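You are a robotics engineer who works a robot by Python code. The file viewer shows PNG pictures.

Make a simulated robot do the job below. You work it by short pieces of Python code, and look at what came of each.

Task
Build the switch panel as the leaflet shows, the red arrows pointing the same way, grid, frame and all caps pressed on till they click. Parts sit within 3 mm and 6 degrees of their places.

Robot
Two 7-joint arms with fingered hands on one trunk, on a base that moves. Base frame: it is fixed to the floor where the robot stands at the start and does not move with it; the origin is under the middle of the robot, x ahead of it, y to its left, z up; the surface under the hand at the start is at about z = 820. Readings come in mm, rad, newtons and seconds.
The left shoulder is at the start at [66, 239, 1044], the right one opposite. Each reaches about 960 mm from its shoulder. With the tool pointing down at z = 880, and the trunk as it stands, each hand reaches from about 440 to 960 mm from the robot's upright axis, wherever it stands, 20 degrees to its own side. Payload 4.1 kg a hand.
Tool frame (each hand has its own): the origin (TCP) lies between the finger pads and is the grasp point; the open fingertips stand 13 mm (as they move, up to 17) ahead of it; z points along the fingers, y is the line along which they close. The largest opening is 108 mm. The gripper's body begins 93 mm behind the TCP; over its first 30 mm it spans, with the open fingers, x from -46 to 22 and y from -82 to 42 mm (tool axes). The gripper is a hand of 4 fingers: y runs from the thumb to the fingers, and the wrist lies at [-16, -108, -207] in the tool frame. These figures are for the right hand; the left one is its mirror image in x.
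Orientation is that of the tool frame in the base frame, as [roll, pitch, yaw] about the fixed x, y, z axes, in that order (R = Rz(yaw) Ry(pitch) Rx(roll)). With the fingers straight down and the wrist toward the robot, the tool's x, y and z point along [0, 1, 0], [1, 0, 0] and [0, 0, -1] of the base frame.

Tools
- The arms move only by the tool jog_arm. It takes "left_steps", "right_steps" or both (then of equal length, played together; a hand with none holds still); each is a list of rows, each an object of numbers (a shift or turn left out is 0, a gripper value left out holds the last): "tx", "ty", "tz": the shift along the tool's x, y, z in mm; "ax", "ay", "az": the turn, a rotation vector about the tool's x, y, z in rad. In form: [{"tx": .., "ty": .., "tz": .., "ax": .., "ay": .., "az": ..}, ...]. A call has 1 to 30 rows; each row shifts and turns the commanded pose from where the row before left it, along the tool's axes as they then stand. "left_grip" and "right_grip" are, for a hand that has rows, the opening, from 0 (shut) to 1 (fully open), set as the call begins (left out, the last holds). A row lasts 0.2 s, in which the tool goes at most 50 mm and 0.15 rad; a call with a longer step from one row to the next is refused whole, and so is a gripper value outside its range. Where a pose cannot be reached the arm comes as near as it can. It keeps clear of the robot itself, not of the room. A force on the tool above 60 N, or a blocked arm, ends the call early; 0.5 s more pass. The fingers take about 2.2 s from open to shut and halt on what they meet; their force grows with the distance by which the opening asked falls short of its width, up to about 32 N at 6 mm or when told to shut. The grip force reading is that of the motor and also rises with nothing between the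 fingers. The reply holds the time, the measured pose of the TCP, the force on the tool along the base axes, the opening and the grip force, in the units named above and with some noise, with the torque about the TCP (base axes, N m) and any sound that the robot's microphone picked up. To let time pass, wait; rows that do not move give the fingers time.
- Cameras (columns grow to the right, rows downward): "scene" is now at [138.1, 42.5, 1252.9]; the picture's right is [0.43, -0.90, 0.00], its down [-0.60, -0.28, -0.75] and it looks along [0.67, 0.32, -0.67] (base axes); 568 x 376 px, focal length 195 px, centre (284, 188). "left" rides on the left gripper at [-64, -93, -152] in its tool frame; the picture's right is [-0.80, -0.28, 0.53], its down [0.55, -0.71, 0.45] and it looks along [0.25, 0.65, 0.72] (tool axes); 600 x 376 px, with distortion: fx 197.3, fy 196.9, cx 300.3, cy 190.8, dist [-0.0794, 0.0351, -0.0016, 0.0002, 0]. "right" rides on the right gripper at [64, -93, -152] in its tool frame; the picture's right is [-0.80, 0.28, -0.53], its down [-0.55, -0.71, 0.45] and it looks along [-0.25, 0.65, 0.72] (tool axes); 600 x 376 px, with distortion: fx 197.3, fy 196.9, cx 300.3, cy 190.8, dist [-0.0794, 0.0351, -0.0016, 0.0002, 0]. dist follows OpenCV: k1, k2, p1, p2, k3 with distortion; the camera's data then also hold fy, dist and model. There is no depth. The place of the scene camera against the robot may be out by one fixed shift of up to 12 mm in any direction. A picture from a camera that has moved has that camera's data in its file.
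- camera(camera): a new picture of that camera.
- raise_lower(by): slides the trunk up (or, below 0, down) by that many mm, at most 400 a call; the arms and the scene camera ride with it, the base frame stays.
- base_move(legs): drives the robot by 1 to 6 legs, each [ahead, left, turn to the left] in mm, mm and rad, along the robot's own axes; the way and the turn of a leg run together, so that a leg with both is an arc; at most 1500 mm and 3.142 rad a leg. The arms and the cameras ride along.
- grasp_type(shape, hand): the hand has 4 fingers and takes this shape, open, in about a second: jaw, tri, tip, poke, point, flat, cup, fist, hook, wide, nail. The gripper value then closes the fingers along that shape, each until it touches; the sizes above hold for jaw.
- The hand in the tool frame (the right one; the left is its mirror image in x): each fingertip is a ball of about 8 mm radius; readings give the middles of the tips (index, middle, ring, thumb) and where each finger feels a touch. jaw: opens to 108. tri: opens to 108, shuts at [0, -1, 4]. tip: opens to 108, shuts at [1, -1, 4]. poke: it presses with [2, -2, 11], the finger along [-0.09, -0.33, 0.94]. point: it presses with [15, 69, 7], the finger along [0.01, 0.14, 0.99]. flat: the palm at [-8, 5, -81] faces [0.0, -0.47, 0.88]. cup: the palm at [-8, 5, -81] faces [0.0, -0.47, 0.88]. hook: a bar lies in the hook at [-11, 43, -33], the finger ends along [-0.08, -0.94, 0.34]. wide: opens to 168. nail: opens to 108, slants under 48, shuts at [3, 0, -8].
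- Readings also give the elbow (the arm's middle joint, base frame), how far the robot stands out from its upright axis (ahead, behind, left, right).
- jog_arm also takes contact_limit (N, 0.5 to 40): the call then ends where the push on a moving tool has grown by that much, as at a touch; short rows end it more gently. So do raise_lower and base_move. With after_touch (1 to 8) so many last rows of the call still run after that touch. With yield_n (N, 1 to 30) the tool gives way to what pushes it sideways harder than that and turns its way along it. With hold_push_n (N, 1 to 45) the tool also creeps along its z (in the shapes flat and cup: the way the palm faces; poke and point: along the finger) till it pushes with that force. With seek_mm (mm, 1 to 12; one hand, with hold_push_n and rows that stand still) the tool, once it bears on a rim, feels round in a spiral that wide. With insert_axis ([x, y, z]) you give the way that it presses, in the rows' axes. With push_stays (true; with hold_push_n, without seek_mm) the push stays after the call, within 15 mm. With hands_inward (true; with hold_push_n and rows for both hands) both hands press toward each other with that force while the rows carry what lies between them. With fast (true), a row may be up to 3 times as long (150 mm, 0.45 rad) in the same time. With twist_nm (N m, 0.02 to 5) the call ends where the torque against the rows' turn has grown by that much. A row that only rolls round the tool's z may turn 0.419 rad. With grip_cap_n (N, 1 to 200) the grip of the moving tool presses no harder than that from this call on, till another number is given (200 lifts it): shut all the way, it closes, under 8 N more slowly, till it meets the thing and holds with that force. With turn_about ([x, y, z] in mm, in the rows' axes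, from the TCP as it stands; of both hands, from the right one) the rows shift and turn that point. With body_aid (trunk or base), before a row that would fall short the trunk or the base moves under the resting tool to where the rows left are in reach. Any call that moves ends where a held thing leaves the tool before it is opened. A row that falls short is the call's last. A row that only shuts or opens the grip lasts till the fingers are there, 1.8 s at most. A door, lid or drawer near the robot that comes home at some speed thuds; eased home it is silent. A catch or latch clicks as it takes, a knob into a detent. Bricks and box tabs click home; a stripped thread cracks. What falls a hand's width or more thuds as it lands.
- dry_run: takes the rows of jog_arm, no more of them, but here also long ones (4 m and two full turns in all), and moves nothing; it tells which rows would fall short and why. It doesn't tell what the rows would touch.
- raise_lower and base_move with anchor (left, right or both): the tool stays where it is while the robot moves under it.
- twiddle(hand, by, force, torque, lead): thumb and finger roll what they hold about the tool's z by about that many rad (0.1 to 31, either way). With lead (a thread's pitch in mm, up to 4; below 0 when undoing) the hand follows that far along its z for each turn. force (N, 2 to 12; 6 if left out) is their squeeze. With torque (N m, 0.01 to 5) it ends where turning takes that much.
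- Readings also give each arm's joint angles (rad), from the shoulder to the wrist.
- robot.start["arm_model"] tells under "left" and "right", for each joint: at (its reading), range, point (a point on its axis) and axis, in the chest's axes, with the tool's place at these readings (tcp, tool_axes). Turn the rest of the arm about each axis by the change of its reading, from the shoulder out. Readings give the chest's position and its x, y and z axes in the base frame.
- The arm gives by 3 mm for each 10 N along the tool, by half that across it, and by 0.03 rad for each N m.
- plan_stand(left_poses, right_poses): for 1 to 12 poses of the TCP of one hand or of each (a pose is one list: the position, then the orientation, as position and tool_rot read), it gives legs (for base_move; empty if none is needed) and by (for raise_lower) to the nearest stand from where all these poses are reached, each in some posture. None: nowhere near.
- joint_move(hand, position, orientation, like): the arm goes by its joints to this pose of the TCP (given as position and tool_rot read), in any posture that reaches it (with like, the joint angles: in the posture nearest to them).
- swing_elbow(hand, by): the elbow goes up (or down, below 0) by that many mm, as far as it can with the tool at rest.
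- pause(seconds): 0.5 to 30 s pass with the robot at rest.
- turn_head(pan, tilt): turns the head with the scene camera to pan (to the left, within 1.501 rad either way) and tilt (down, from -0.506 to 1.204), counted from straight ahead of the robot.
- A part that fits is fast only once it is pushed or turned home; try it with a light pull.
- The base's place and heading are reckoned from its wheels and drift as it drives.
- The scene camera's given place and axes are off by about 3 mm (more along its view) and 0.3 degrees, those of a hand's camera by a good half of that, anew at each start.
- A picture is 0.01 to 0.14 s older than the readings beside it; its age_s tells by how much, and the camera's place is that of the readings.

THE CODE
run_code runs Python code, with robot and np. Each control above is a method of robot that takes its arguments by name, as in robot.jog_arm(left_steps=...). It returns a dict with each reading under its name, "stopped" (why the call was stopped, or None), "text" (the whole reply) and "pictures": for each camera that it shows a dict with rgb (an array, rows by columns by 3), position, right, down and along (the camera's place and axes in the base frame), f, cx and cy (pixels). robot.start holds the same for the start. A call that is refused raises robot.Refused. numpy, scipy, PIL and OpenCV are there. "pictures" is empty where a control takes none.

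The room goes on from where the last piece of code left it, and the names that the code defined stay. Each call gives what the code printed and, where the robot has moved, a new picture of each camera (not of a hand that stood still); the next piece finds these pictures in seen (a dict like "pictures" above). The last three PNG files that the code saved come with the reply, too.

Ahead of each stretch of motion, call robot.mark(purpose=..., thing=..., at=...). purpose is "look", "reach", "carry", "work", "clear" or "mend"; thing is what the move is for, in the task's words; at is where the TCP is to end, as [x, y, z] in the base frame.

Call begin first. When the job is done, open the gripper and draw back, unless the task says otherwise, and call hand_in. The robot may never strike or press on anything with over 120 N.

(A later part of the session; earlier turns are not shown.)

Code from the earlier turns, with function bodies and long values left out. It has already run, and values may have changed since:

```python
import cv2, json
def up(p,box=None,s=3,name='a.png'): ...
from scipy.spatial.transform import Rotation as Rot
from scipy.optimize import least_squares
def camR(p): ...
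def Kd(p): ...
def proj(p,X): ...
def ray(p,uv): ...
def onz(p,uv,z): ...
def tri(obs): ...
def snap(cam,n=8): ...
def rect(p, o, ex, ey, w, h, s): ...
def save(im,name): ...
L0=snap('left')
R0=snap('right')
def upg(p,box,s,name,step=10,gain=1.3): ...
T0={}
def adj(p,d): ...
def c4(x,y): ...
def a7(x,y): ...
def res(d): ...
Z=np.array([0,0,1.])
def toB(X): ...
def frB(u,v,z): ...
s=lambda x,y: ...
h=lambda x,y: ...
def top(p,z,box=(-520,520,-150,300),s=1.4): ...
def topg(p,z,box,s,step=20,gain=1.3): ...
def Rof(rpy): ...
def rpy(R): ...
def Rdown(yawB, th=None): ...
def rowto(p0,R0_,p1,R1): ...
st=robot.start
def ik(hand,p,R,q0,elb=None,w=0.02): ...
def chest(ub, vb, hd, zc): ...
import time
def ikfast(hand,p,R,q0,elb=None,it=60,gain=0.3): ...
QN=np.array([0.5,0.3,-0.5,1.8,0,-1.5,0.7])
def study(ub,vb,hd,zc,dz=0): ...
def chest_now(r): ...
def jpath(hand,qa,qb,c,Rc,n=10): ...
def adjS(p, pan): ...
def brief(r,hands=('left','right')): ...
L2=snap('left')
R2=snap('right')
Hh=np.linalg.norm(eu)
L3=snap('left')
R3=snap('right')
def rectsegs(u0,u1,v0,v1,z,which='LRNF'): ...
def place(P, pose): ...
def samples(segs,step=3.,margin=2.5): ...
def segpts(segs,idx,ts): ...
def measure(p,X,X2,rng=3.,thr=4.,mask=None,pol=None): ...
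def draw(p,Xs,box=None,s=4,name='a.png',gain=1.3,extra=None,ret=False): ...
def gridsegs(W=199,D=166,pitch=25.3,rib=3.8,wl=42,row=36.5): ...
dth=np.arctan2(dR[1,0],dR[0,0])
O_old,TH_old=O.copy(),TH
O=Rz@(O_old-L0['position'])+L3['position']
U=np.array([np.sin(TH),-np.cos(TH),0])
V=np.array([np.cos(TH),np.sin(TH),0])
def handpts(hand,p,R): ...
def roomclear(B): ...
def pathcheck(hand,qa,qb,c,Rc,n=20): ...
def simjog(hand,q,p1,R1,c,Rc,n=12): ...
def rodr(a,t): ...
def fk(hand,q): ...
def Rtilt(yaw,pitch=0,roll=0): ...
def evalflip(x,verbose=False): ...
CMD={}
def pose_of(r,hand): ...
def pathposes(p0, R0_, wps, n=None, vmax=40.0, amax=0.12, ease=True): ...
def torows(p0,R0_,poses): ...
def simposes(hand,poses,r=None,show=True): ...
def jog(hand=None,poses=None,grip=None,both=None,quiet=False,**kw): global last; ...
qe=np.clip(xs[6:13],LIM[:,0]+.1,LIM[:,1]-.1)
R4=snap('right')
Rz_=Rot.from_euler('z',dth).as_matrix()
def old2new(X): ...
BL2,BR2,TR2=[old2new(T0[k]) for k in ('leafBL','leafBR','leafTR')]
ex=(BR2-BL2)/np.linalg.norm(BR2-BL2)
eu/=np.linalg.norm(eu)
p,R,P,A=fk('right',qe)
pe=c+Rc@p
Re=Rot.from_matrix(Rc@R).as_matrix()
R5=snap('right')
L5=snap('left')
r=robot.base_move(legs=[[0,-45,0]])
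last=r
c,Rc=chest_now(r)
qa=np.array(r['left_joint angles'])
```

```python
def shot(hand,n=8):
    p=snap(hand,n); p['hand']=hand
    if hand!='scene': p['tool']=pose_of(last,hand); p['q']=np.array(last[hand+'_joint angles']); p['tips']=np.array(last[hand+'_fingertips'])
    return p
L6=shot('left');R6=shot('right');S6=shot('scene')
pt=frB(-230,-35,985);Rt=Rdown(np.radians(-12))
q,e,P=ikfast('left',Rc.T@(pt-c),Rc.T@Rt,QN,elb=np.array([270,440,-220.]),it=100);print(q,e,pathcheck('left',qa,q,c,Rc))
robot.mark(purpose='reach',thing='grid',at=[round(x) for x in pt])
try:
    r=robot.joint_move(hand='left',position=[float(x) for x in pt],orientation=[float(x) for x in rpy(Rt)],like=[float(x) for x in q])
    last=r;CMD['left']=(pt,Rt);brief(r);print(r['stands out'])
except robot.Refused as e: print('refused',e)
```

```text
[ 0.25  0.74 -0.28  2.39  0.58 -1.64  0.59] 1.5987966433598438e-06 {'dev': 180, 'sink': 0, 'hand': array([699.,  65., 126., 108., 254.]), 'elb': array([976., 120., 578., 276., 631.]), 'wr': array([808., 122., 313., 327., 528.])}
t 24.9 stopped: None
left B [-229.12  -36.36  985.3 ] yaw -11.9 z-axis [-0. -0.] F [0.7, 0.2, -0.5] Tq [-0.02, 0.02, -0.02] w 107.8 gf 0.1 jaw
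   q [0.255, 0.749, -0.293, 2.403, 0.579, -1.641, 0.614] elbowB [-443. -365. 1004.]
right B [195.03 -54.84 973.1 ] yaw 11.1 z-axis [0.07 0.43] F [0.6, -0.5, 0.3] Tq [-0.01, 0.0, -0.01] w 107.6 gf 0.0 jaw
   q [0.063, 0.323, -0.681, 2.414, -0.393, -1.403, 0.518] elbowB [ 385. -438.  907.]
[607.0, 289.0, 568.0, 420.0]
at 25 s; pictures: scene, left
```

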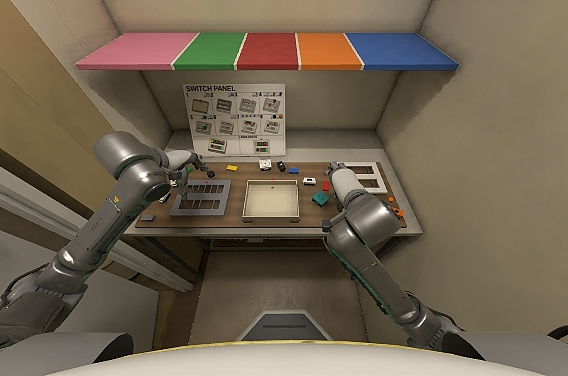

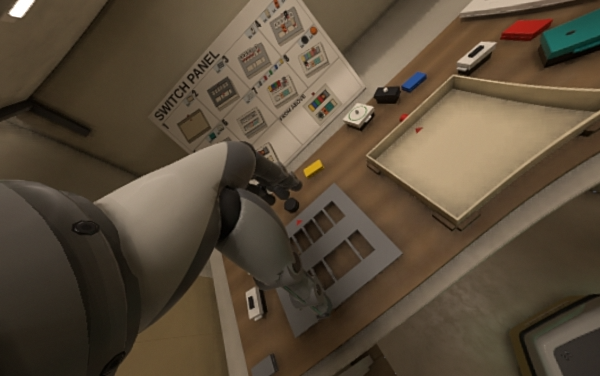

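```python
ps_=[robot.camera(camera='left')['pictures']['left'] for i in range(3)]
print([list(p['position']) for p in ps_],[p['along'].tolist() for p in ps_],np.std(np.stack([p['rgb'].astype(float) for p in ps_]),0).mean())
L7=shot('left');R7=shot('right');S7=shot('scene')
for p in (L7,L6,R7,R6,L5,R5,R4):
    tp,tR=p['tool']; print(tR.T@(p['position']-tp),(tR.T@camR(p).T).T.ravel().round(4).tolist())
upg(L7,(230,140,480,376),5,'a.png',gain=1.7)
upg(L7,(340,0,600,240),5,'b.png',gain=1.6)
```

```text
[[np.float64(316.8), np.float64(409.4), np.float64(1137.1)], [np.float64(316.8), np.float64(409.4), np.float64(1137.1)], [np.float64(316.8), np.float64(409.4), np.float64(1137.1)]] [[0.614, 0.3233, -0.72], [0.614, 0.3233, -0.72], [0.614, 0.3233, -0.72]] 4.019243796566785
[ -63.26  -90.97 -151.87] [-0.7984, -0.2858, 0.5301, 0.5497, -0.7053, 0.4476, 0.2459, 0.6488, 0.7201]
[ -63.98  -93.12 -153.16] [-0.798, -0.2847, 0.5312, 0.5496, -0.7054, 0.4477, 0.2473, 0.6491, 0.7193]
[  64.31  -92.68 -151.05] [-0.798, 0.2828, -0.5322, -0.5484, -0.7067, 0.447, -0.2497, 0.6486, 0.7191]
[  65.45  -92.96 -150.95] [-0.7965, 0.2852, -0.5331, -0.5511, -0.7051, 0.4461, -0.2487, 0.6492, 0.7189]
[ -62.2   -91.87 -151.44] [-0.7973, -0.283, 0.5331, 0.5494, -0.7059, 0.447, 0.2499, 0.6492, 0.7183]
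[  64.77  -91.61 -151.45] [-0.7985, 0.2793, -0.5332, -0.5467, -0.7072, 0.4483, -0.2517, 0.6495, 0.7174]
[  63.18  -93.02 -151.13] [-0.797, 0.2843, -0.5329, -0.5511, -0.7036, 0.4487, -0.2473, 0.6513, 0.7175]
at 25 s; pictures: a.png, b.png
```

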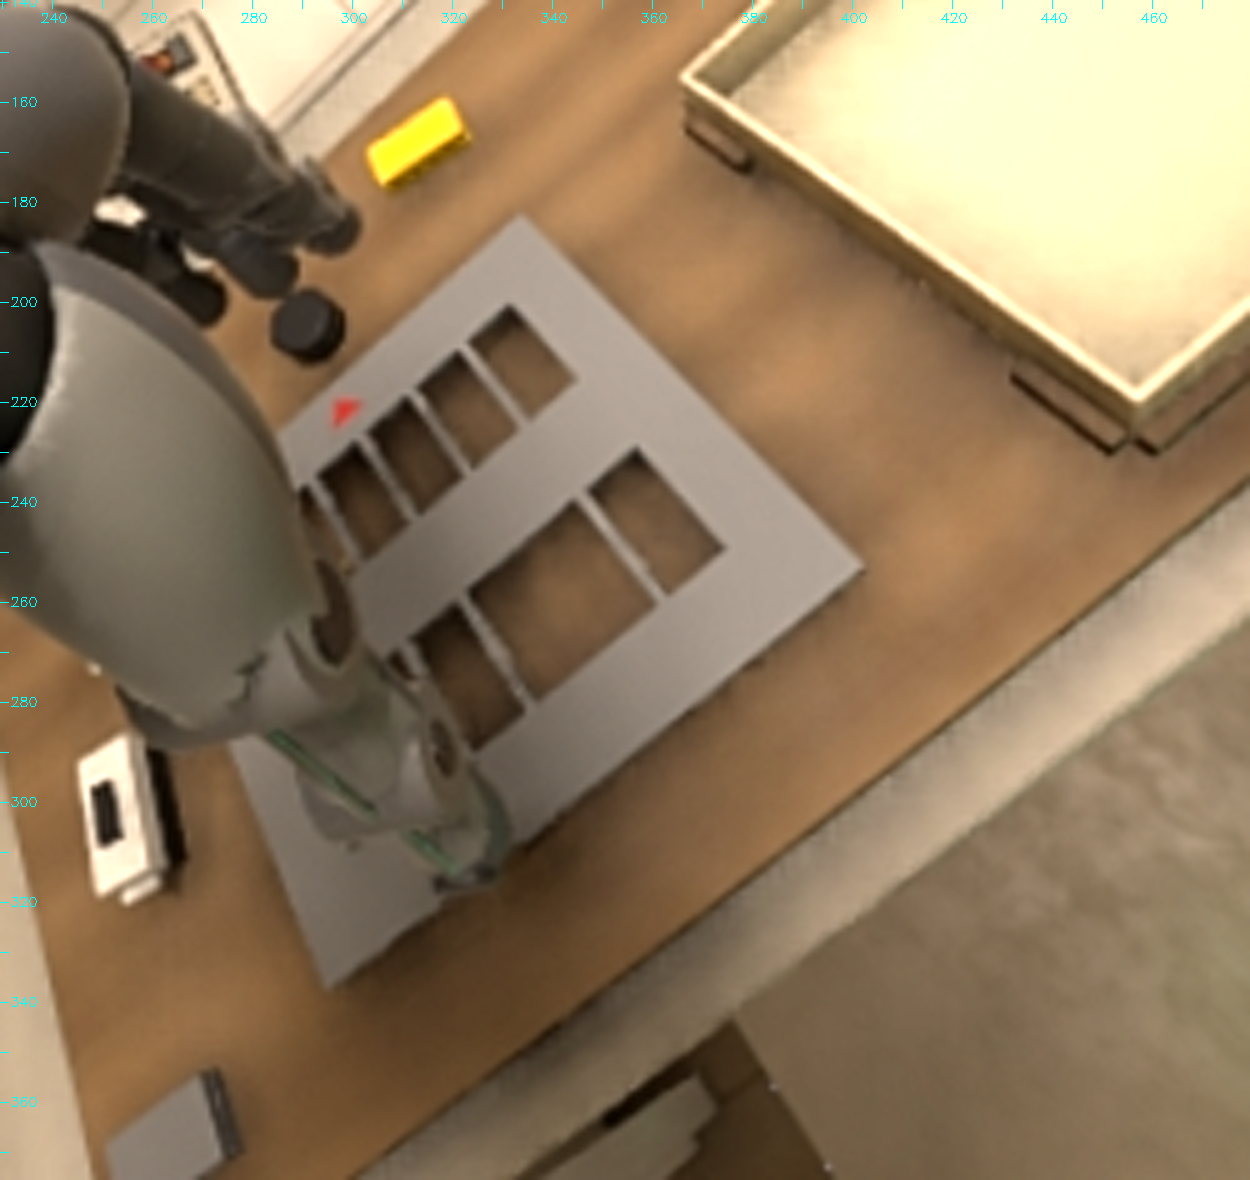

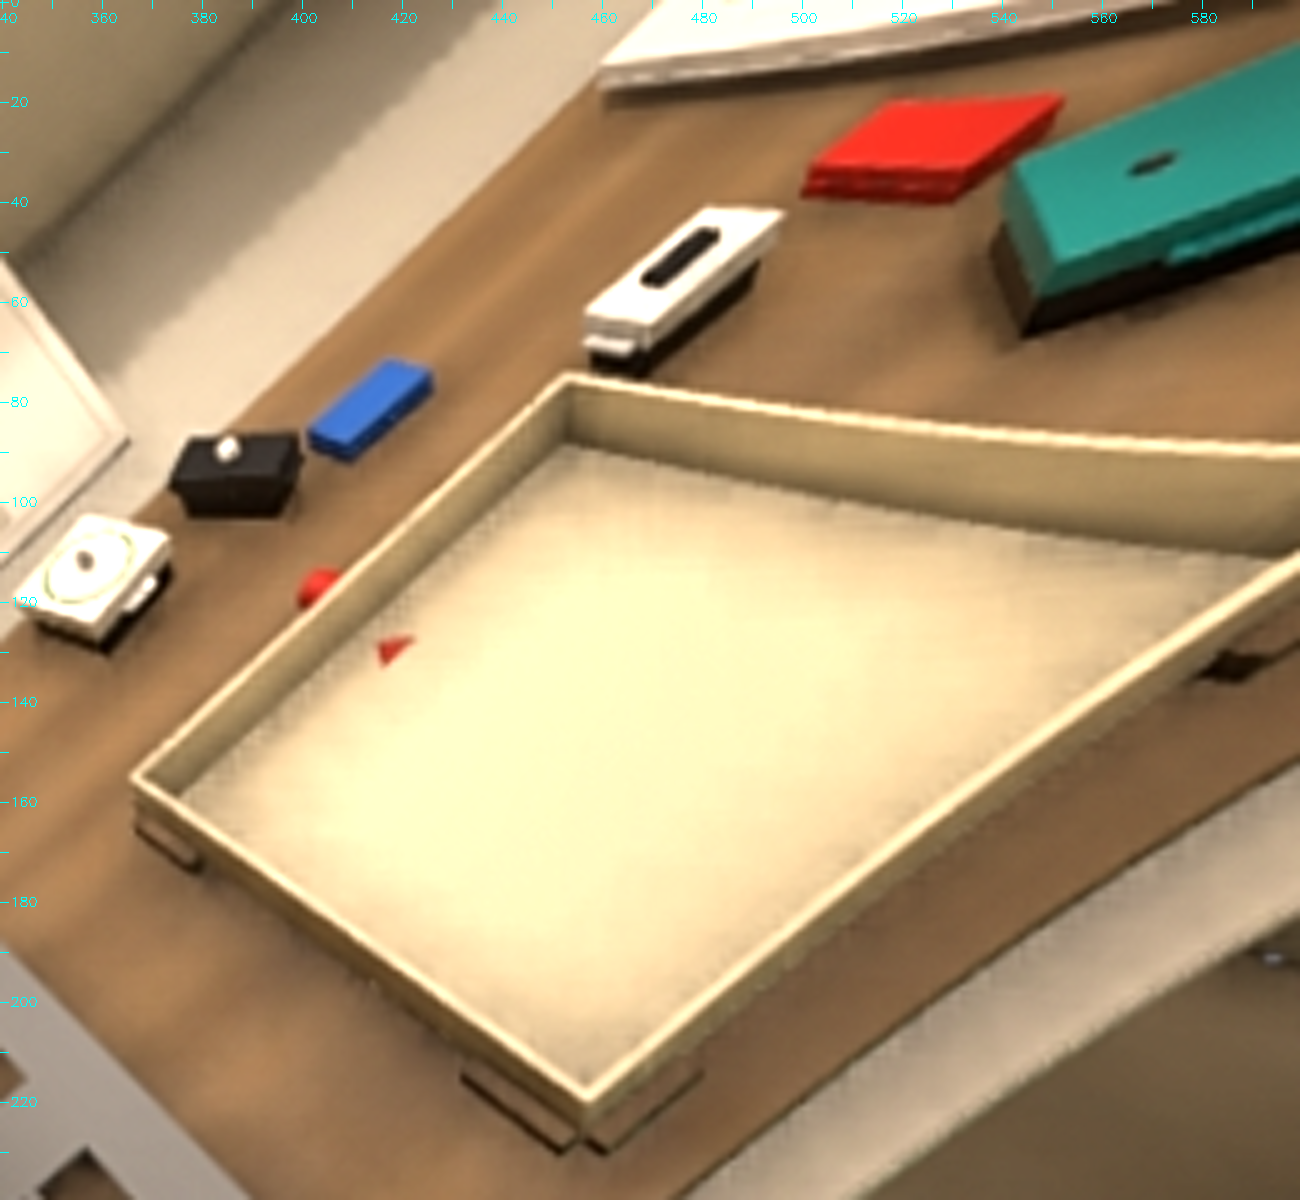

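```python
poly=np.array([(0,450),(100,455),(230,505),(560,350),(620,352),(645,385),(755,450),(755,478),(725,498),(690,518),(730,610),(755,660),(790,700),(825,720),(838,770),(822,797),(790,797),(725,758),(700,728),(650,718),(630,690),(540,630),(350,835),(335,900),(295,940),(0,940)])/2.5
mL=np.zeros((376,600),np.uint8);cv2.fillPoly(mL,[np.round(poly).astype(np.int32)],1);mL=cv2.dilate(mL,np.ones((11,11),np.uint8))>0
MASK={'left':mL,'right':mL[:,::-1].copy()}
CAL={'left':np.zeros(6),'right':np.zeros(6)}
def calcam(p,d=None,ep=None):
    # d: shift (mm) and turn (rad) in the camera's own axes; ep: (du,dv,dyaw) of an earlier stand
    d=CAL[p['hand']] if d is None else d
    q=dict(p);Rc_=camR(p).T; Rc_=Rot.from_matrix(Rc_).as_matrix()
    pos=p['position']+Rc_@d[:3];Rn=Rc_@Rot.from_rotvec(d[3:6]).as_matrix()
    if ep is not None:
        Rz=Rot.from_euler('z',ep[2]).as_matrix();pos=Rz@(pos-O)+O+ep[0]*U+ep[1]*V;Rn=Rz@Rn
    q['position']=pos;q['right'],q['down'],q['along']=Rn.T
    return q
def prep(p):
    from scipy.ndimage import spline_filter
    if 'spl' not in p: p['spl']=[spline_filter(p['rgbf'][...,c].astype(np.float32),order=3) for c in range(3)]
NRM={'L':(-1,0),'R':(1,0),'N':(0,-1),'F':(0,1)}
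def rectE(u0,u1,v0,v1,z,hole=False,pol=0,which='LRNF',tag=0):
    return [(sg_,np.array(NRM[k])*(-1 if hole else 1),pol,tag) for k,sg_ in zip(which,rectsegs(u0,u1,v0,v1,z,which))]
def gridE(W,D,pitch,rib,wl,row):
    S=rectE(-W/2,W/2,-D/2,D/2,0)
    for i in range(6): S+=rectE((i-3)*pitch+rib/2,(i-2)*pitch-rib/2,row-wl/2,row+wl/2,0,True,pol=1)
    for a,b in [(0,2),(2,3),(3,5),(5,6)]: S+=rectE((a-3)*pitch+rib/2,(b-3)*pitch-rib/2,-row-wl/2,-row+wl/2,0,True,pol=1)
    return S
def trayE(W,D,t): return rectE(-W/2,W/2,-D/2,D/2,0,pol=1)+rectE(-W/2+t,W/2-t,-D/2+t,D/2-t,0,True,pol=1)
def observe(p,E,pose,rng=2.5,step=4.,mask=None,thr=3.,margin=3.):
    segs=[e[0] for e in E];idx,ts=samples(segs,step,margin)
    Pl=segpts(segs,idx,ts);X=place(Pl,pose);X2=place(segpts(segs,idx,ts+1e-3),pose)
    nl=np.array([np.r_[E[i][1],0] for i in idx],float);Xn=place(Pl+nl*.1,pose)
    side=np.einsum('ij,ij->i',Xn-X,p['position']-X)>0
    a=proj(p,X);t=proj(p,X2)-a;n=np.c_[-t[:,1],t[:,0]];out=np.sign(np.einsum('ij,ij->i',proj(p,Xn)-a,n))
    pol=-out*np.array([E[i][2] for i in idx])
    m,n,ok,G=measure(p,X,X2,rng=rng,thr=thr,mask=mask,pol=pol)
    # guard against the fold-back of the lens model
    cc=(X-p['position'])@camR(p).T; ok&=np.hypot(cc[:,0],cc[:,1])<2.1*cc[:,2]
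    return dict(idx=idx[ok],ts=ts[ok],m=m[ok],n=n[ok],G=G[ok],side=side[ok])
def resid(p,E,pose,o,tau=0):
    Pl=segpts([e[0] for e in E],o['idx'],o['ts']);Pl[:,2]-=tau*o['side']
    return np.einsum('ij,ij->i',proj(p,place(Pl,pose))-o['m'],o['n'])
for p,h_ in [(L0,'left'),(R0,'right'),(L2,'left'),(R2,'right'),(L3,'left'),(R3,'right'),(R4,'right'),(R5,'right'),(L5,'left')]: p['hand']=h_
Oe=toB(O_old)
VIEWS=[(L0,0),(R0,0),(L3,1),(R3,1),(R4,1),(R5,1),(L6,2),(R6,2),(L7,2)]
for p,e in VIEWS: prep(p)
names=['gu','gv','gyaw','gz','W','D','pitch','rib','wl','row','tu','tv','tyaw','tz','TW','TD','tt','tau']
x0=np.r_[-269,16.5,0,843,199,166,25.3,3.8,42,36.5, 0,0,0,859,197,166.5,3.2,0.5, np.zeros(12), -Oe[0],-Oe[1],dth, 0,0,0]
def unpack(x):
    return dict(gp=x[0:4],gE=gridE(*x[4:10]),tp=x[10:14],tE=trayE(*x[14:17]),tau=x[17],cal={'left':x[18:24],'right':x[24:30]},ep=[x[30:33],x[33:36],None])
def bundle(x,views,rngs=(4,3,2,1.5),pv=None):
    nv=len(views); pv=np.zeros(nv*6)
    for rg in rngs:
        m=unpack(x);OB=[]
        for k,(p,e) in enumerate(views):
            q=calcam(p,m['cal'][p['hand']]+pv[6*k:6*k+6],m['ep'][e]);mk=p.get('mask',MASK[p['hand']])
            OB.append((observe(q,m['gE'],m['gp'],rg,mask=mk) if not p.get('nogrid') else None,observe(q,m['tE'],m['tp'],rg,step=6,mask=mk) if not p.get('notray') else None))
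        def f(y,split=False):
            m=unpack(y);pv=y[36:];R_=[]
            for k,((p,e),(og,ot)) in enumerate(zip(views,OB)):
                q=calcam(p,m['cal'][p['hand']]+pv[6*k:6*k+6],m['ep'][e])
                R_.append(resid(q,m['gE'],m['gp'],og,m['tau']) if og else np.zeros(0));R_.append(resid(q,m['tE'],m['tp'],ot) if ot else np.zeros(0))
            if split: return R_
            r=np.concatenate(R_)/.25; r=r/(1+(r/1.5)**2)**.35*.3
            return np.r_[r,y[18:30]/np.tile([1.5,1.5,2,.003,.003,.003],2),pv/np.tile([.12,.12,.12,.0004,.0004,.0004],nv),(y[17]-1)/1]
        sc=np.ones(36+nv*6);sc[[2,12,21,22,23,27,28,29,32,35]]=.003;sc[36:]=np.tile([1,1,1,.003,.003,.003],nv)
        s_=least_squares(f,np.r_[x,pv],x_scale=sc,max_nfev=8);x=s_.x[:36];pv=s_.x[36:]
    R_=f(s_.x,True)
    cov=np.linalg.inv(s_.jac.T@s_.jac);sd=np.sqrt(np.diag(cov))
    print({n:(round(float(v),4 if 'yaw' in n else 2),round(float(d),4 if 'yaw' in n else 2)) for n,v,d in zip(names,x,sd)})
    for nm,i in (('left',18),('right',24)): print(nm,x[i:i+3],x[i+3:i+6]*1000,'sd',sd[i:i+3],sd[i+3:i+6]*1000)
    print('epochs',x[30:32],x[32].round(4),x[33:35],x[35].round(4))
    for k in range(nv): print(k,views[k][0]['hand'],[(len(r),round(float(np.median(np.abs(r))),2)) if len(r) else None for r in R_[2*k:2*k+2]],pv[6*k:6*k+3],pv[6*k+3:6*k+6]*1000)
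    return x,pv
t=time.time();xb,pv=bundle(x0,VIEWS);print(time.time()-t)
m=unpack(xb)
for nm,k in zip('abc',(8,3,7)):
    p,e=VIEWS[k];q=calcam(p,m['cal'][p['hand']]+pv[6*k:6*k+6],m['ep'][e])
    draw(q,[place([e_[0] for e_ in m['gE']],m['gp']),place([e_[0] for e_ in m['tE']],m['tp'])],name=nm+'.png',gain=1.5)
```

```text
code18:41: RuntimeWarning: invalid value encountered in cast
  ai=np.clip(np.round(a).astype(int),0,[Wd-1,H-1]); ok&=~mask[ai[:,1],ai[:,0]]
{'gu': (-269.05, 0.64), 'gv': (11.16, 0.59), 'gyaw': (-0.0075, 0.0014), 'gz': (846.75, 0.4), 'W': (195.99, 0.28), 'D': (166.18, 0.25), 'pitch': (25.07, 0.04), 'rib': (4.03, 0.14), 'wl': (41.38, 0.14), 'row': (36.09, 0.07), 'tu': (-1.68, 0.55), 'tv': (-4.55, 0.52), 'tyaw': (-0.0005, 0.0013), 'tz': (861.3, 0.32), 'TW': (196.94, 0.23), 'TD': (166.77, 0.23), 'tt': (3.3, 0.09), 'tau': (1.04, 0.24)}
left [-0.37  0.09  0.54] [-4.24  3.33 -6.73] sd [0.78 0.59 0.58] [1.18 1.14 0.89]
right [ 1.64 -0.91 -3.49] [-0.22  0.81 -1.39] sd [0.43 0.71 0.37] [0.93 1.3  0.78]
epochs [-7.63 -0.78] 0.0134 [-0.92 -1.52] -0.0001
0 left [(466, 0.09), (231, 0.18)] [ 0.04 -0.05  0.02] [ 0.23  0.13 -0.17]
1 right [None, (77, 0.2)] [-0.05 -0.   -0.04] [-0.05 -0.25  0.09]
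2 left [(466, 0.08), (230, 0.17)] [0.01 0.06 0.02] [-0.3  -0.03  0.09]
3 right [(335, 0.13), (93, 0.11)] [ 0.11 -0.11  0.1 ] [0.4  0.69 0.17]
4 right [(466, 0.13), (57, 0.12)] [-0.03  0.04 -0.  ] [-0.29 -0.12 -0.1 ]
5 right [(135, 0.27), (218, 0.23)] [-0.11  0.1  -0.06] [-0.21 -0.5  -0.55]
6 left [(427, 0.09), (231, 0.17)] [ 0.08 -0.07 -0.03] [ 0.3   0.48 -0.16]
7 right [(65, 0.26), (190, 0.36)] [ 0.08 -0.03 -0.01] [0.14 0.19 0.37]
8 left [(287, 0.1), (218, 0.14)] [-0.13  0.07 -0.01] [-0.31 -0.53  0.12]
21.817211389541626
at 25 s; pictures: a.png, b.png, c.png
```

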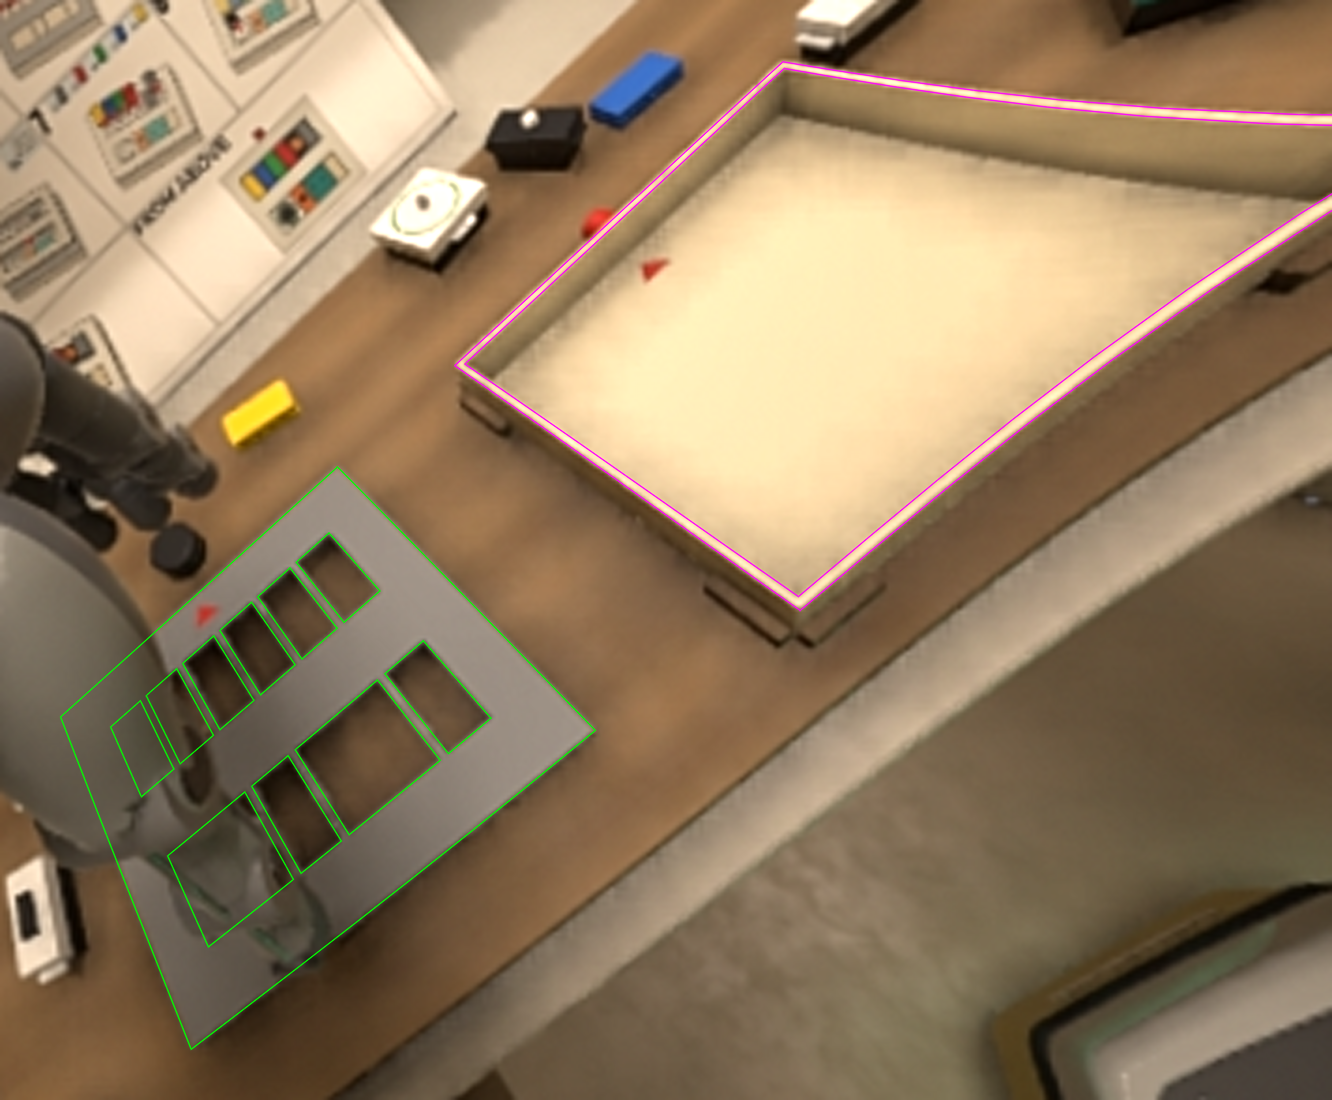

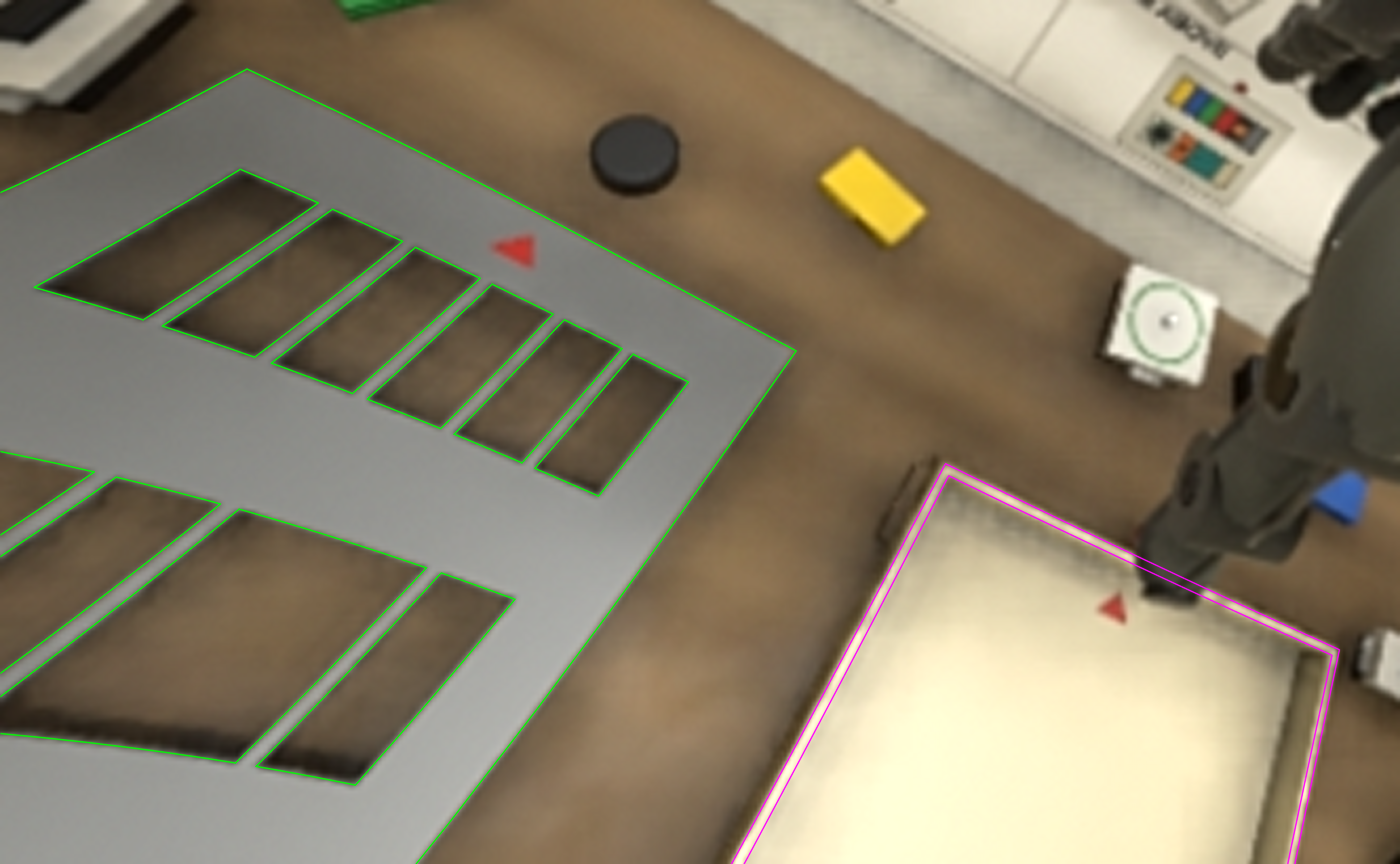

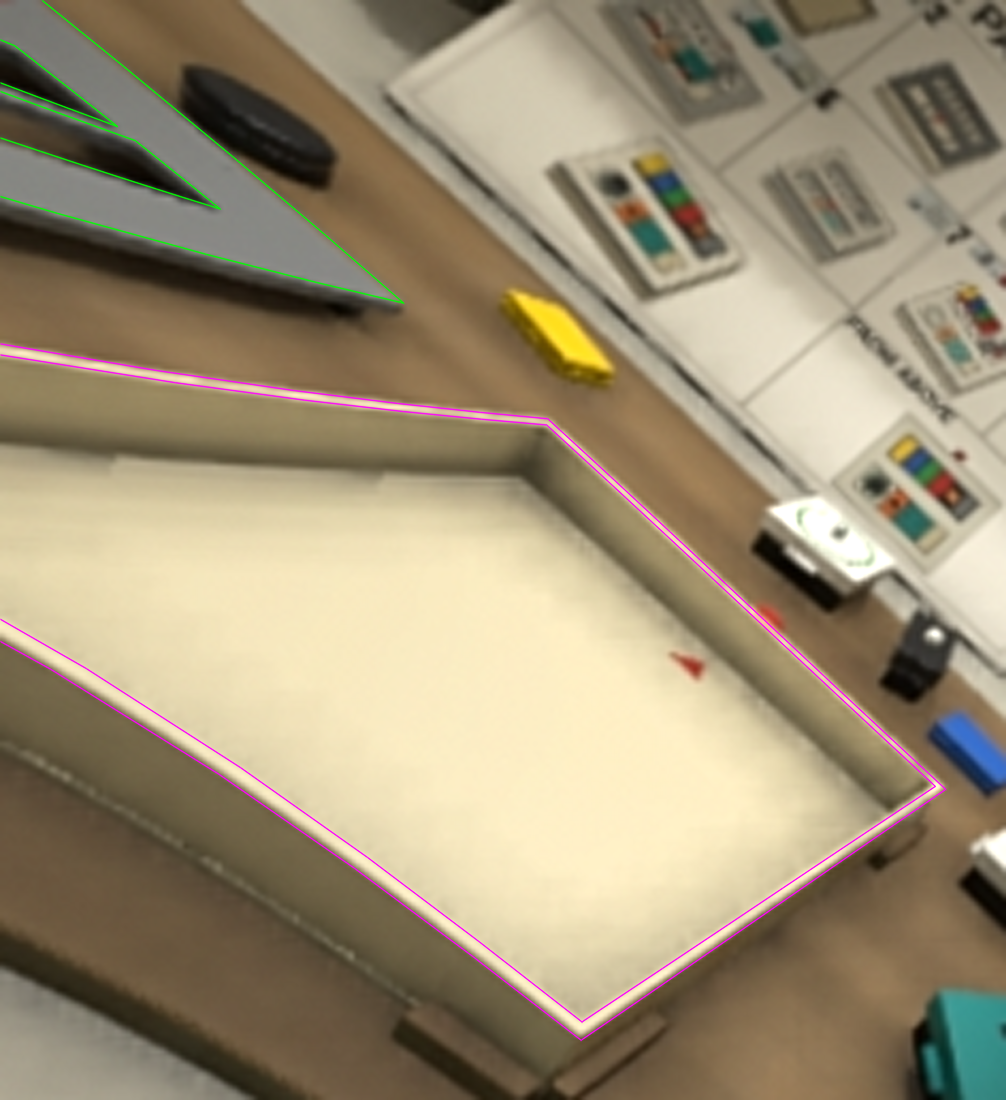

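```python
CAL={k:v.copy() for k,v in unpack(xb)['cal'].items()}
HE=[]
def addHE(hand,r,p):
    tp,tR=pose_of(r,hand);Mi=np.diag([-1,1,1.]) if hand=='left' else np.eye(3)
    t_=Mi@(tR.T@(p['position']-tp));M=Mi@(tR.T@camR(p).T)@Mi
    HE.append((t_,Rot.from_matrix(M).as_quat()))
for p in (L7,L6,R7,R6,L5,R5,R4):
    addHE(p['hand'],{p['hand']+'_position':p['tool'][0],p['hand']+'_tool_rot':rpy(p['tool'][1])},p)
addHE('left',st,L0);addHE('right',st,R0)
def mount(hand):
    t_=np.mean([h_[0] for h_ in HE]+[np.array([64,-93,-152.])]*4,0);M=Rot.from_quat([h_[1] for h_ in HE]).mean().as_matrix()
    Mi=np.diag([-1,1,1.]) if hand=='left' else np.eye(3)
    return Mi@t_,Mi@M@Mi
MOUNT={h_:mount(h_) for h_ in ('left','right')};print(MOUNT)
def toolof(p,hand=None):
    t_,M=MOUNT[hand or p['hand']];R=Rot.from_matrix(camR(p).T@M.T).as_matrix();return p['position']-R@t_,R
def tool(hand): return toolof(robot.camera(camera=hand)['pictures'][hand],hand)
def yawof(R): return np.arctan2(-R[:,1]@U,R[:,1]@V)
def show(hand,r=None):
    r=r or last;p,R=tool(hand)
    print(hand,'t',r['time_s'],'stop:',r['stopped'],'| B',toB(p),'yaw %.2f'%np.degrees(yawof(R)),'lean',np.round(1000*np.array([R[:,2]@U,R[:,2]@V])),'F',np.round([np.dot(r[hand+'_wrist_force'],a) for a in (U,V,Z)],1),'Tq',np.round([np.dot(r[hand+'_ft_torque'],a) for a in (U,V,Z)],2),'w',r[hand+'_gripper_width'],'gf',r[hand+'_gripper_force'])
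    print('    q',r[hand+'_joint angles'],'elb',np.round(toB(r[hand+'_elbow'])),'tips',r[hand+'_fingertips'])
    known=set(robot.start.keys())
    for l in r['text'].split('\n'):
        if l.split(':')[0] not in known: print('   >>',l)
    return p,R
def go(hand,wps,grip=None,n=None,vmax=40.,amax=.12,ease=True,hold=0,check=True,dry=False,**kw):
    global last
    p0,R0_=tool(hand)
    poses=pathposes(p0,R0_,wps,n=n,vmax=vmax,amax=amax,ease=ease);poses+=[poses[-1]]*hold
    if check or dry: simposes(hand,poses)
    if dry: return poses
    args={hand+'_steps':torows(p0,R0_,poses)}
    if grip is not None: args[hand+'_grip']=float(grip)
    last=robot.jog_arm(**args,**kw)
    addHE(hand,last,robot.camera(camera=hand)['pictures'][hand]);show(hand);return last
def mark(purpose,thing,p): robot.mark(purpose=purpose,thing=thing,at=[float(round(x,1)) for x in p])
gp=xb[0:4].copy()
def gpt(pose,u,v,z): return place(np.array([u,v,z],float),pose)
pg=gpt(gp,21,33.8,1.0);Rg=Rdown(gp[2])
mark('reach','grid',pg)
go('left',[(pg+[0,0,42],Rg)])
L8=shot('left');prep(L8)
```

```text
{'left': (array([ -63.93,  -92.55, -151.69]), array([[-0.8 ,  0.55,  0.25],
       [-0.28, -0.71,  0.65],
       [ 0.53,  0.45,  0.72]])), 'right': (array([  63.93,  -92.55, -151.69]), array([[-0.8 , -0.55, -0.25],
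       [ 0.28, -0.71,  0.65],
       [-0.53,  0.45,  0.72]]))}
left sim: err 0.0 limit margin 0.18 q [ 0.28  0.62 -0.39  2.02  0.34 -1.43  0.64] elbow [-397. -351.  978.] hand[R,L,shelf,table,leaf] [697. 241. 185.  13. 145.] elb [937. 203. 573. 250. 605.] rows 4
left t 26.2 stop: None | B [-247.13   44.92  892.19] yaw -0.52 lean [-1. -3.] F [ 0.8  0.4 -0.7] Tq [-0.01  0.01  0.03] w 107.8 gf 0.0
    q [0.279, 0.623, -0.391, 2.03, 0.342, -1.433, 0.644] elb [-400. -350.  977.] tips [[-9.1, 60.9, 2.8], [10.1, 62.3, 3.9], [28.4, 61.0, 0.5], [7.0, -61.4, 2.4]]
   >> left joints allow a turn about the tool's z of: [4.014, -1.745]
at 26 s; pictures: scene, left
```

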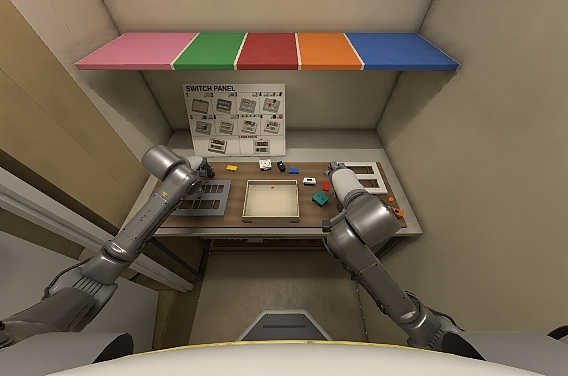

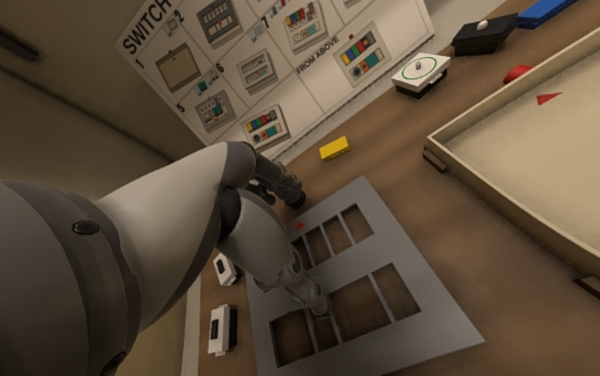

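```python
import warnings;warnings.filterwarnings('ignore')
VIEWS.append((L8,2))
xb,pv=bundle(xb,VIEWS,rngs=(3,1.5,1.5))
m=unpack(xb);CAL={k:v.copy() for k,v in m['cal'].items()};gp=xb[0:4].copy()
def circ3(cen,r,p,n=16):
    d=cen-p['position'];d/=np.linalg.norm(d);a=np.cross(d,[0.1,0.2,1]);a/=np.linalg.norm(a);b=np.cross(d,a)
    P=np.array([cen+r*(np.cos(t)*a+np.sin(t)*b) for t in np.linspace(0,2*np.pi,n+1)]);return np.stack([P[:-1],P[1:]],1)
def tipsegs(p,q,r=8):
    tp,tR=toolof(p);return np.concatenate([circ3(tp+tR@t_,r,q) for t_ in p['tips']])
q=calcam(L8)
draw(q,[place([e_[0] for e_ in m['gE']],gp),tipsegs(L8,q)],name='a.png',gain=1.9)
upg(L8,(380,0,600,130),6,'b.png',gain=1.6)
upg(L8,(195,235,275,365),9,'c.png',gain=1.8)
```

```text
{'gu': (-269.35, 0.54), 'gv': (11.06, 0.49), 'gyaw': (-0.0069, 0.0012), 'gz': (846.94, 0.38), 'W': (195.9, 0.23), 'D': (166.24, 0.2), 'pitch': (25.06, 0.04), 'rib': (3.89, 0.12), 'wl': (41.42, 0.12), 'row': (36.11, 0.06), 'tu': (-2.01, 0.49), 'tv': (-4.48, 0.47), 'tyaw': (-0.0004, 0.0012), 'tz': (861.44, 0.31), 'TW': (196.83, 0.21), 'TD': (166.86, 0.19), 'tt': (3.22, 0.08), 'tau': (1.02, 0.21)}
left [-0.06  0.62  0.25] [-3.45  2.09 -6.98] sd [0.65 0.46 0.44] [0.83 0.82 0.85]
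right [ 1.62 -1.1  -3.48] [-0.07  0.27 -1.25] sd [0.4  0.67 0.36] [0.92 1.24 0.77]
epochs [-7.72 -0.81] 0.0136 [-0.97 -1.57] 0.0002
0 left [(466, 0.1), (231, 0.21)] [ 0.04 -0.06  0.01] [ 0.26  0.17 -0.18]
1 right [None, (77, 0.19)] [-0.06 -0.01 -0.04] [-0.04 -0.26  0.11]
2 left [(466, 0.08), (230, 0.19)] [0.   0.05 0.02] [-0.26 -0.04  0.11]
3 right [(335, 0.11), (93, 0.15)] [ 0.13 -0.11  0.1 ] [0.42 0.71 0.11]
4 right [(466, 0.14), (57, 0.08)] [-0.03  0.05  0.01] [-0.33 -0.12 -0.1 ]
5 right [(134, 0.24), (218, 0.23)] [-0.11  0.1  -0.06] [-0.2  -0.5  -0.54]
6 left [(427, 0.1), (231, 0.19)] [ 0.08 -0.05 -0.04] [ 0.21  0.49 -0.15]
7 right [(65, 0.3), (190, 0.36)] [ 0.08 -0.03 -0.02] [0.15 0.17 0.4 ]
8 left [(287, 0.12), (217, 0.13)] [-0.2   0.03  0.02] [-0.2  -0.79  0.  ]
9 left [(297, 0.12), (82, 0.3)] [ 0.08  0.04 -0.  ] [-0.08  0.2   0.1 ]
at 26 s; pictures: a.png, b.png, c.png
```

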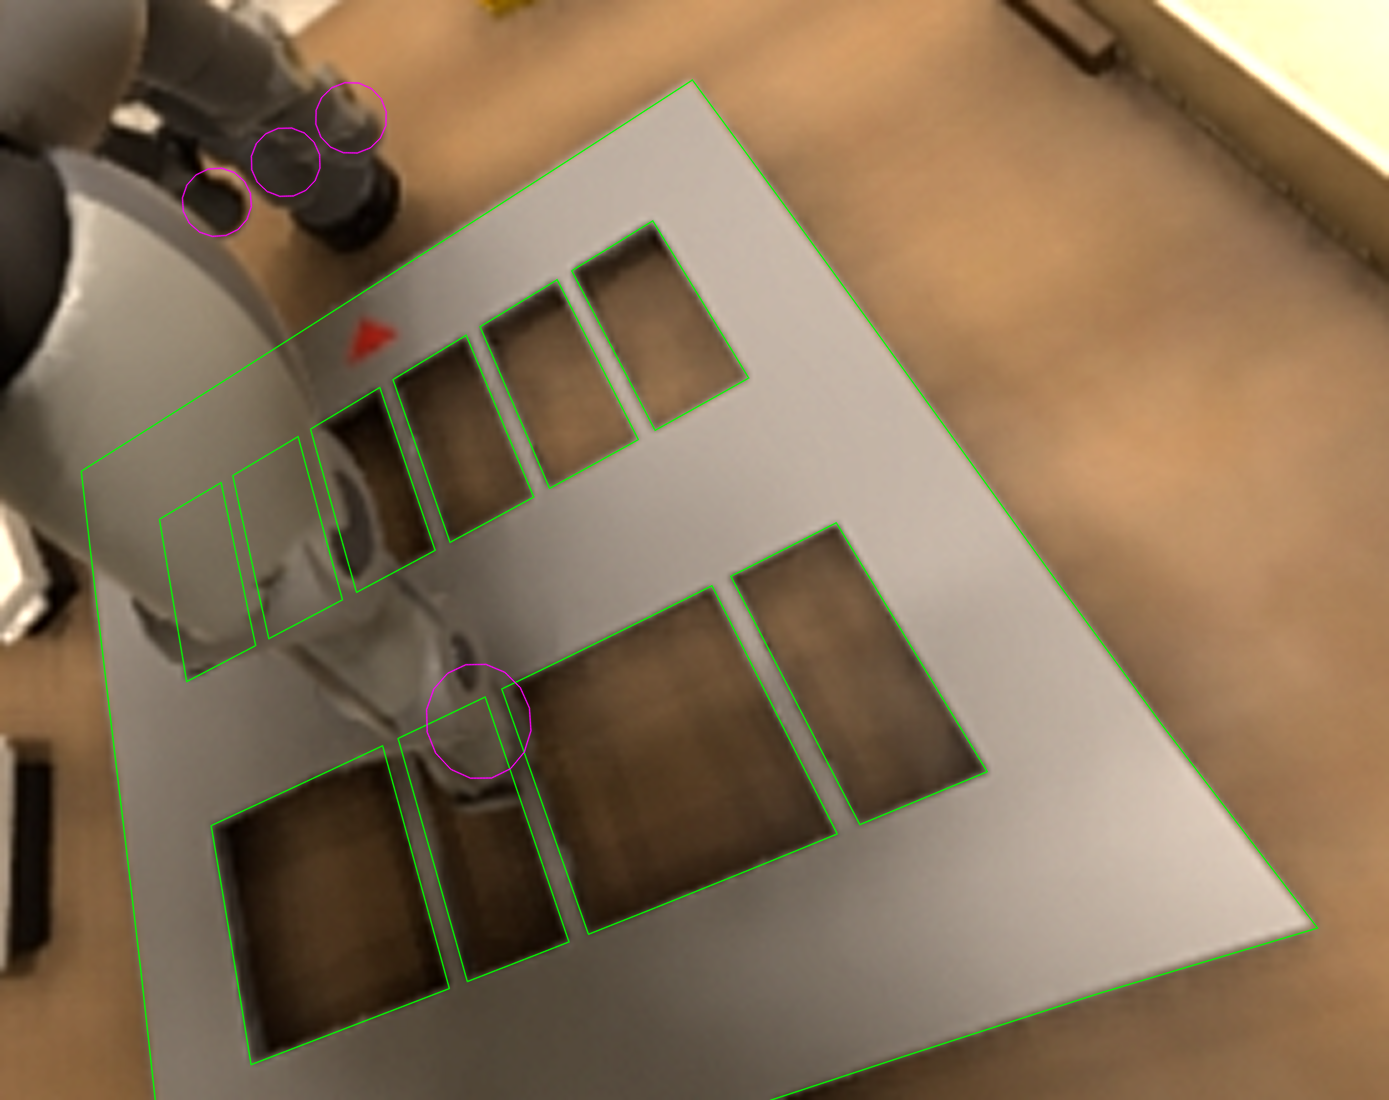

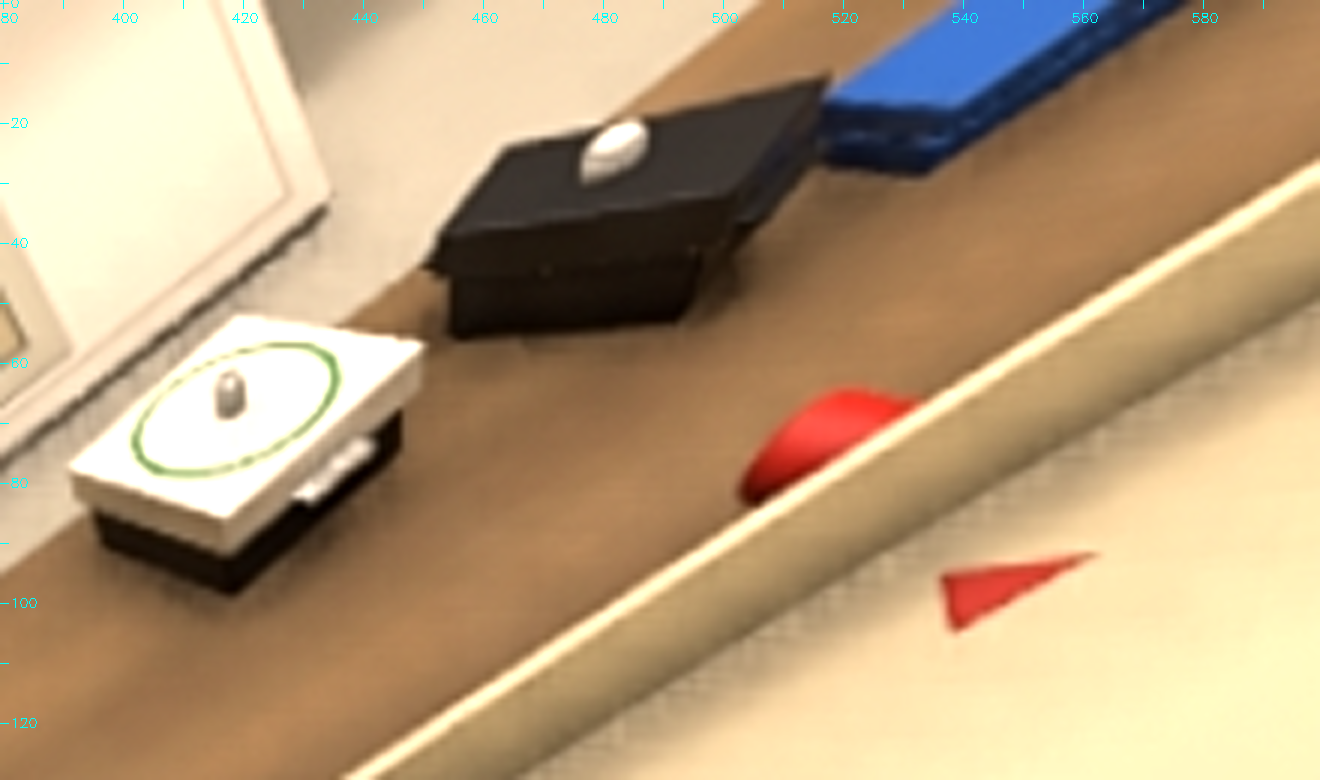

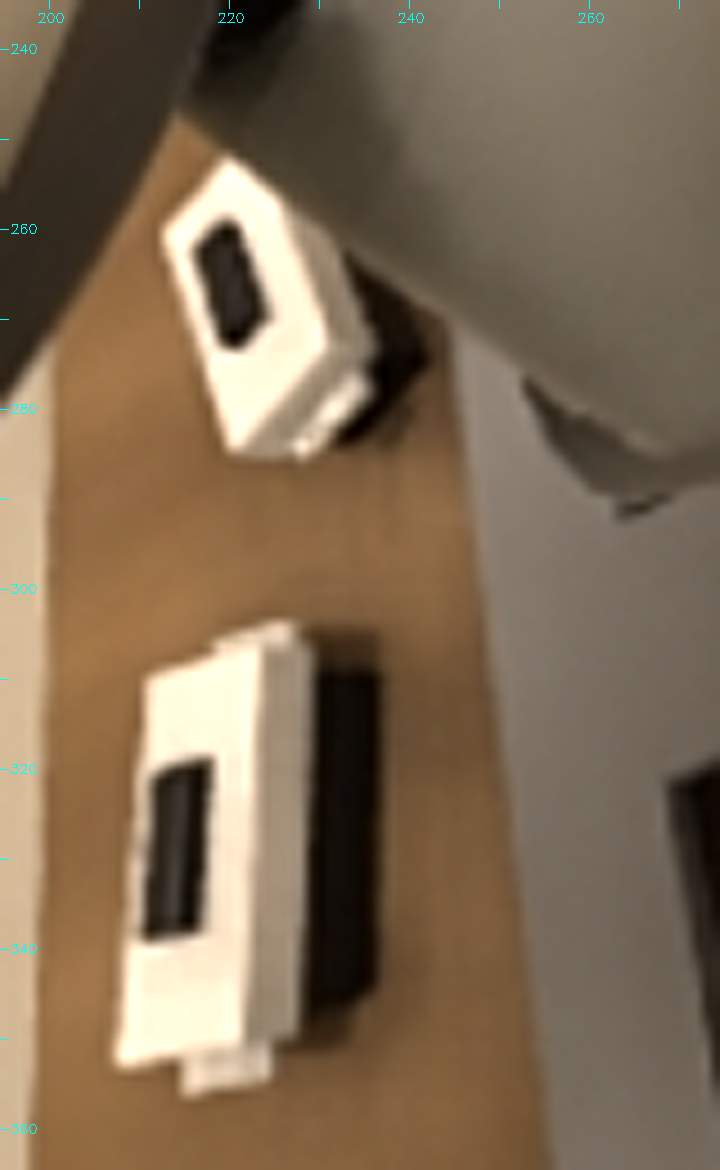

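```python
pg=gpt(gp,21,33.8,1.0);Rg=Rdown(gp[2])
mark('reach','grid',pg)
go('left',[(pg+[0,0,14],Rg),(pg,Rg)],n=4,contact_limit=6)
L9=shot('left',4);prep(L9);q=calcam(L9)
draw(q,[place([e_[0] for e_ in m['gE']],gp),tipsegs(L9,q)],name='a.png',gain=1.9)
```

```text
left sim: err 0.0 limit margin 0.50 q [ 0.24  0.6  -0.42  1.95  0.29 -1.33  0.63] elbow [-390. -365.  967.] hand[R,L,shelf,table,leaf] [698. 240. 219.   0. 124.] elb [930. 218. 576. 251. 606.] rows 4
left t 28.3 stop: None | B [-249.73   45.37  846.  ] yaw -0.01 lean [-0.  7.] F [ 0.6 -0.5  0.1] Tq [ 0.01 -0.03 -0.01] w 107.8 gf 0.1
    q [0.23, 0.592, -0.417, 1.944, 0.278, -1.314, 0.634] elb [-389. -372.  965.] tips [[-9.1, 60.9, 2.8], [10.1, 62.3, 3.9], [28.4, 61.0, 0.5], [7.0, -61.4, 2.4]]
   >> left joints allow a turn about the tool's z of: [4.014, -2.094]
at 28 s; pictures: scene, left, a.png
```

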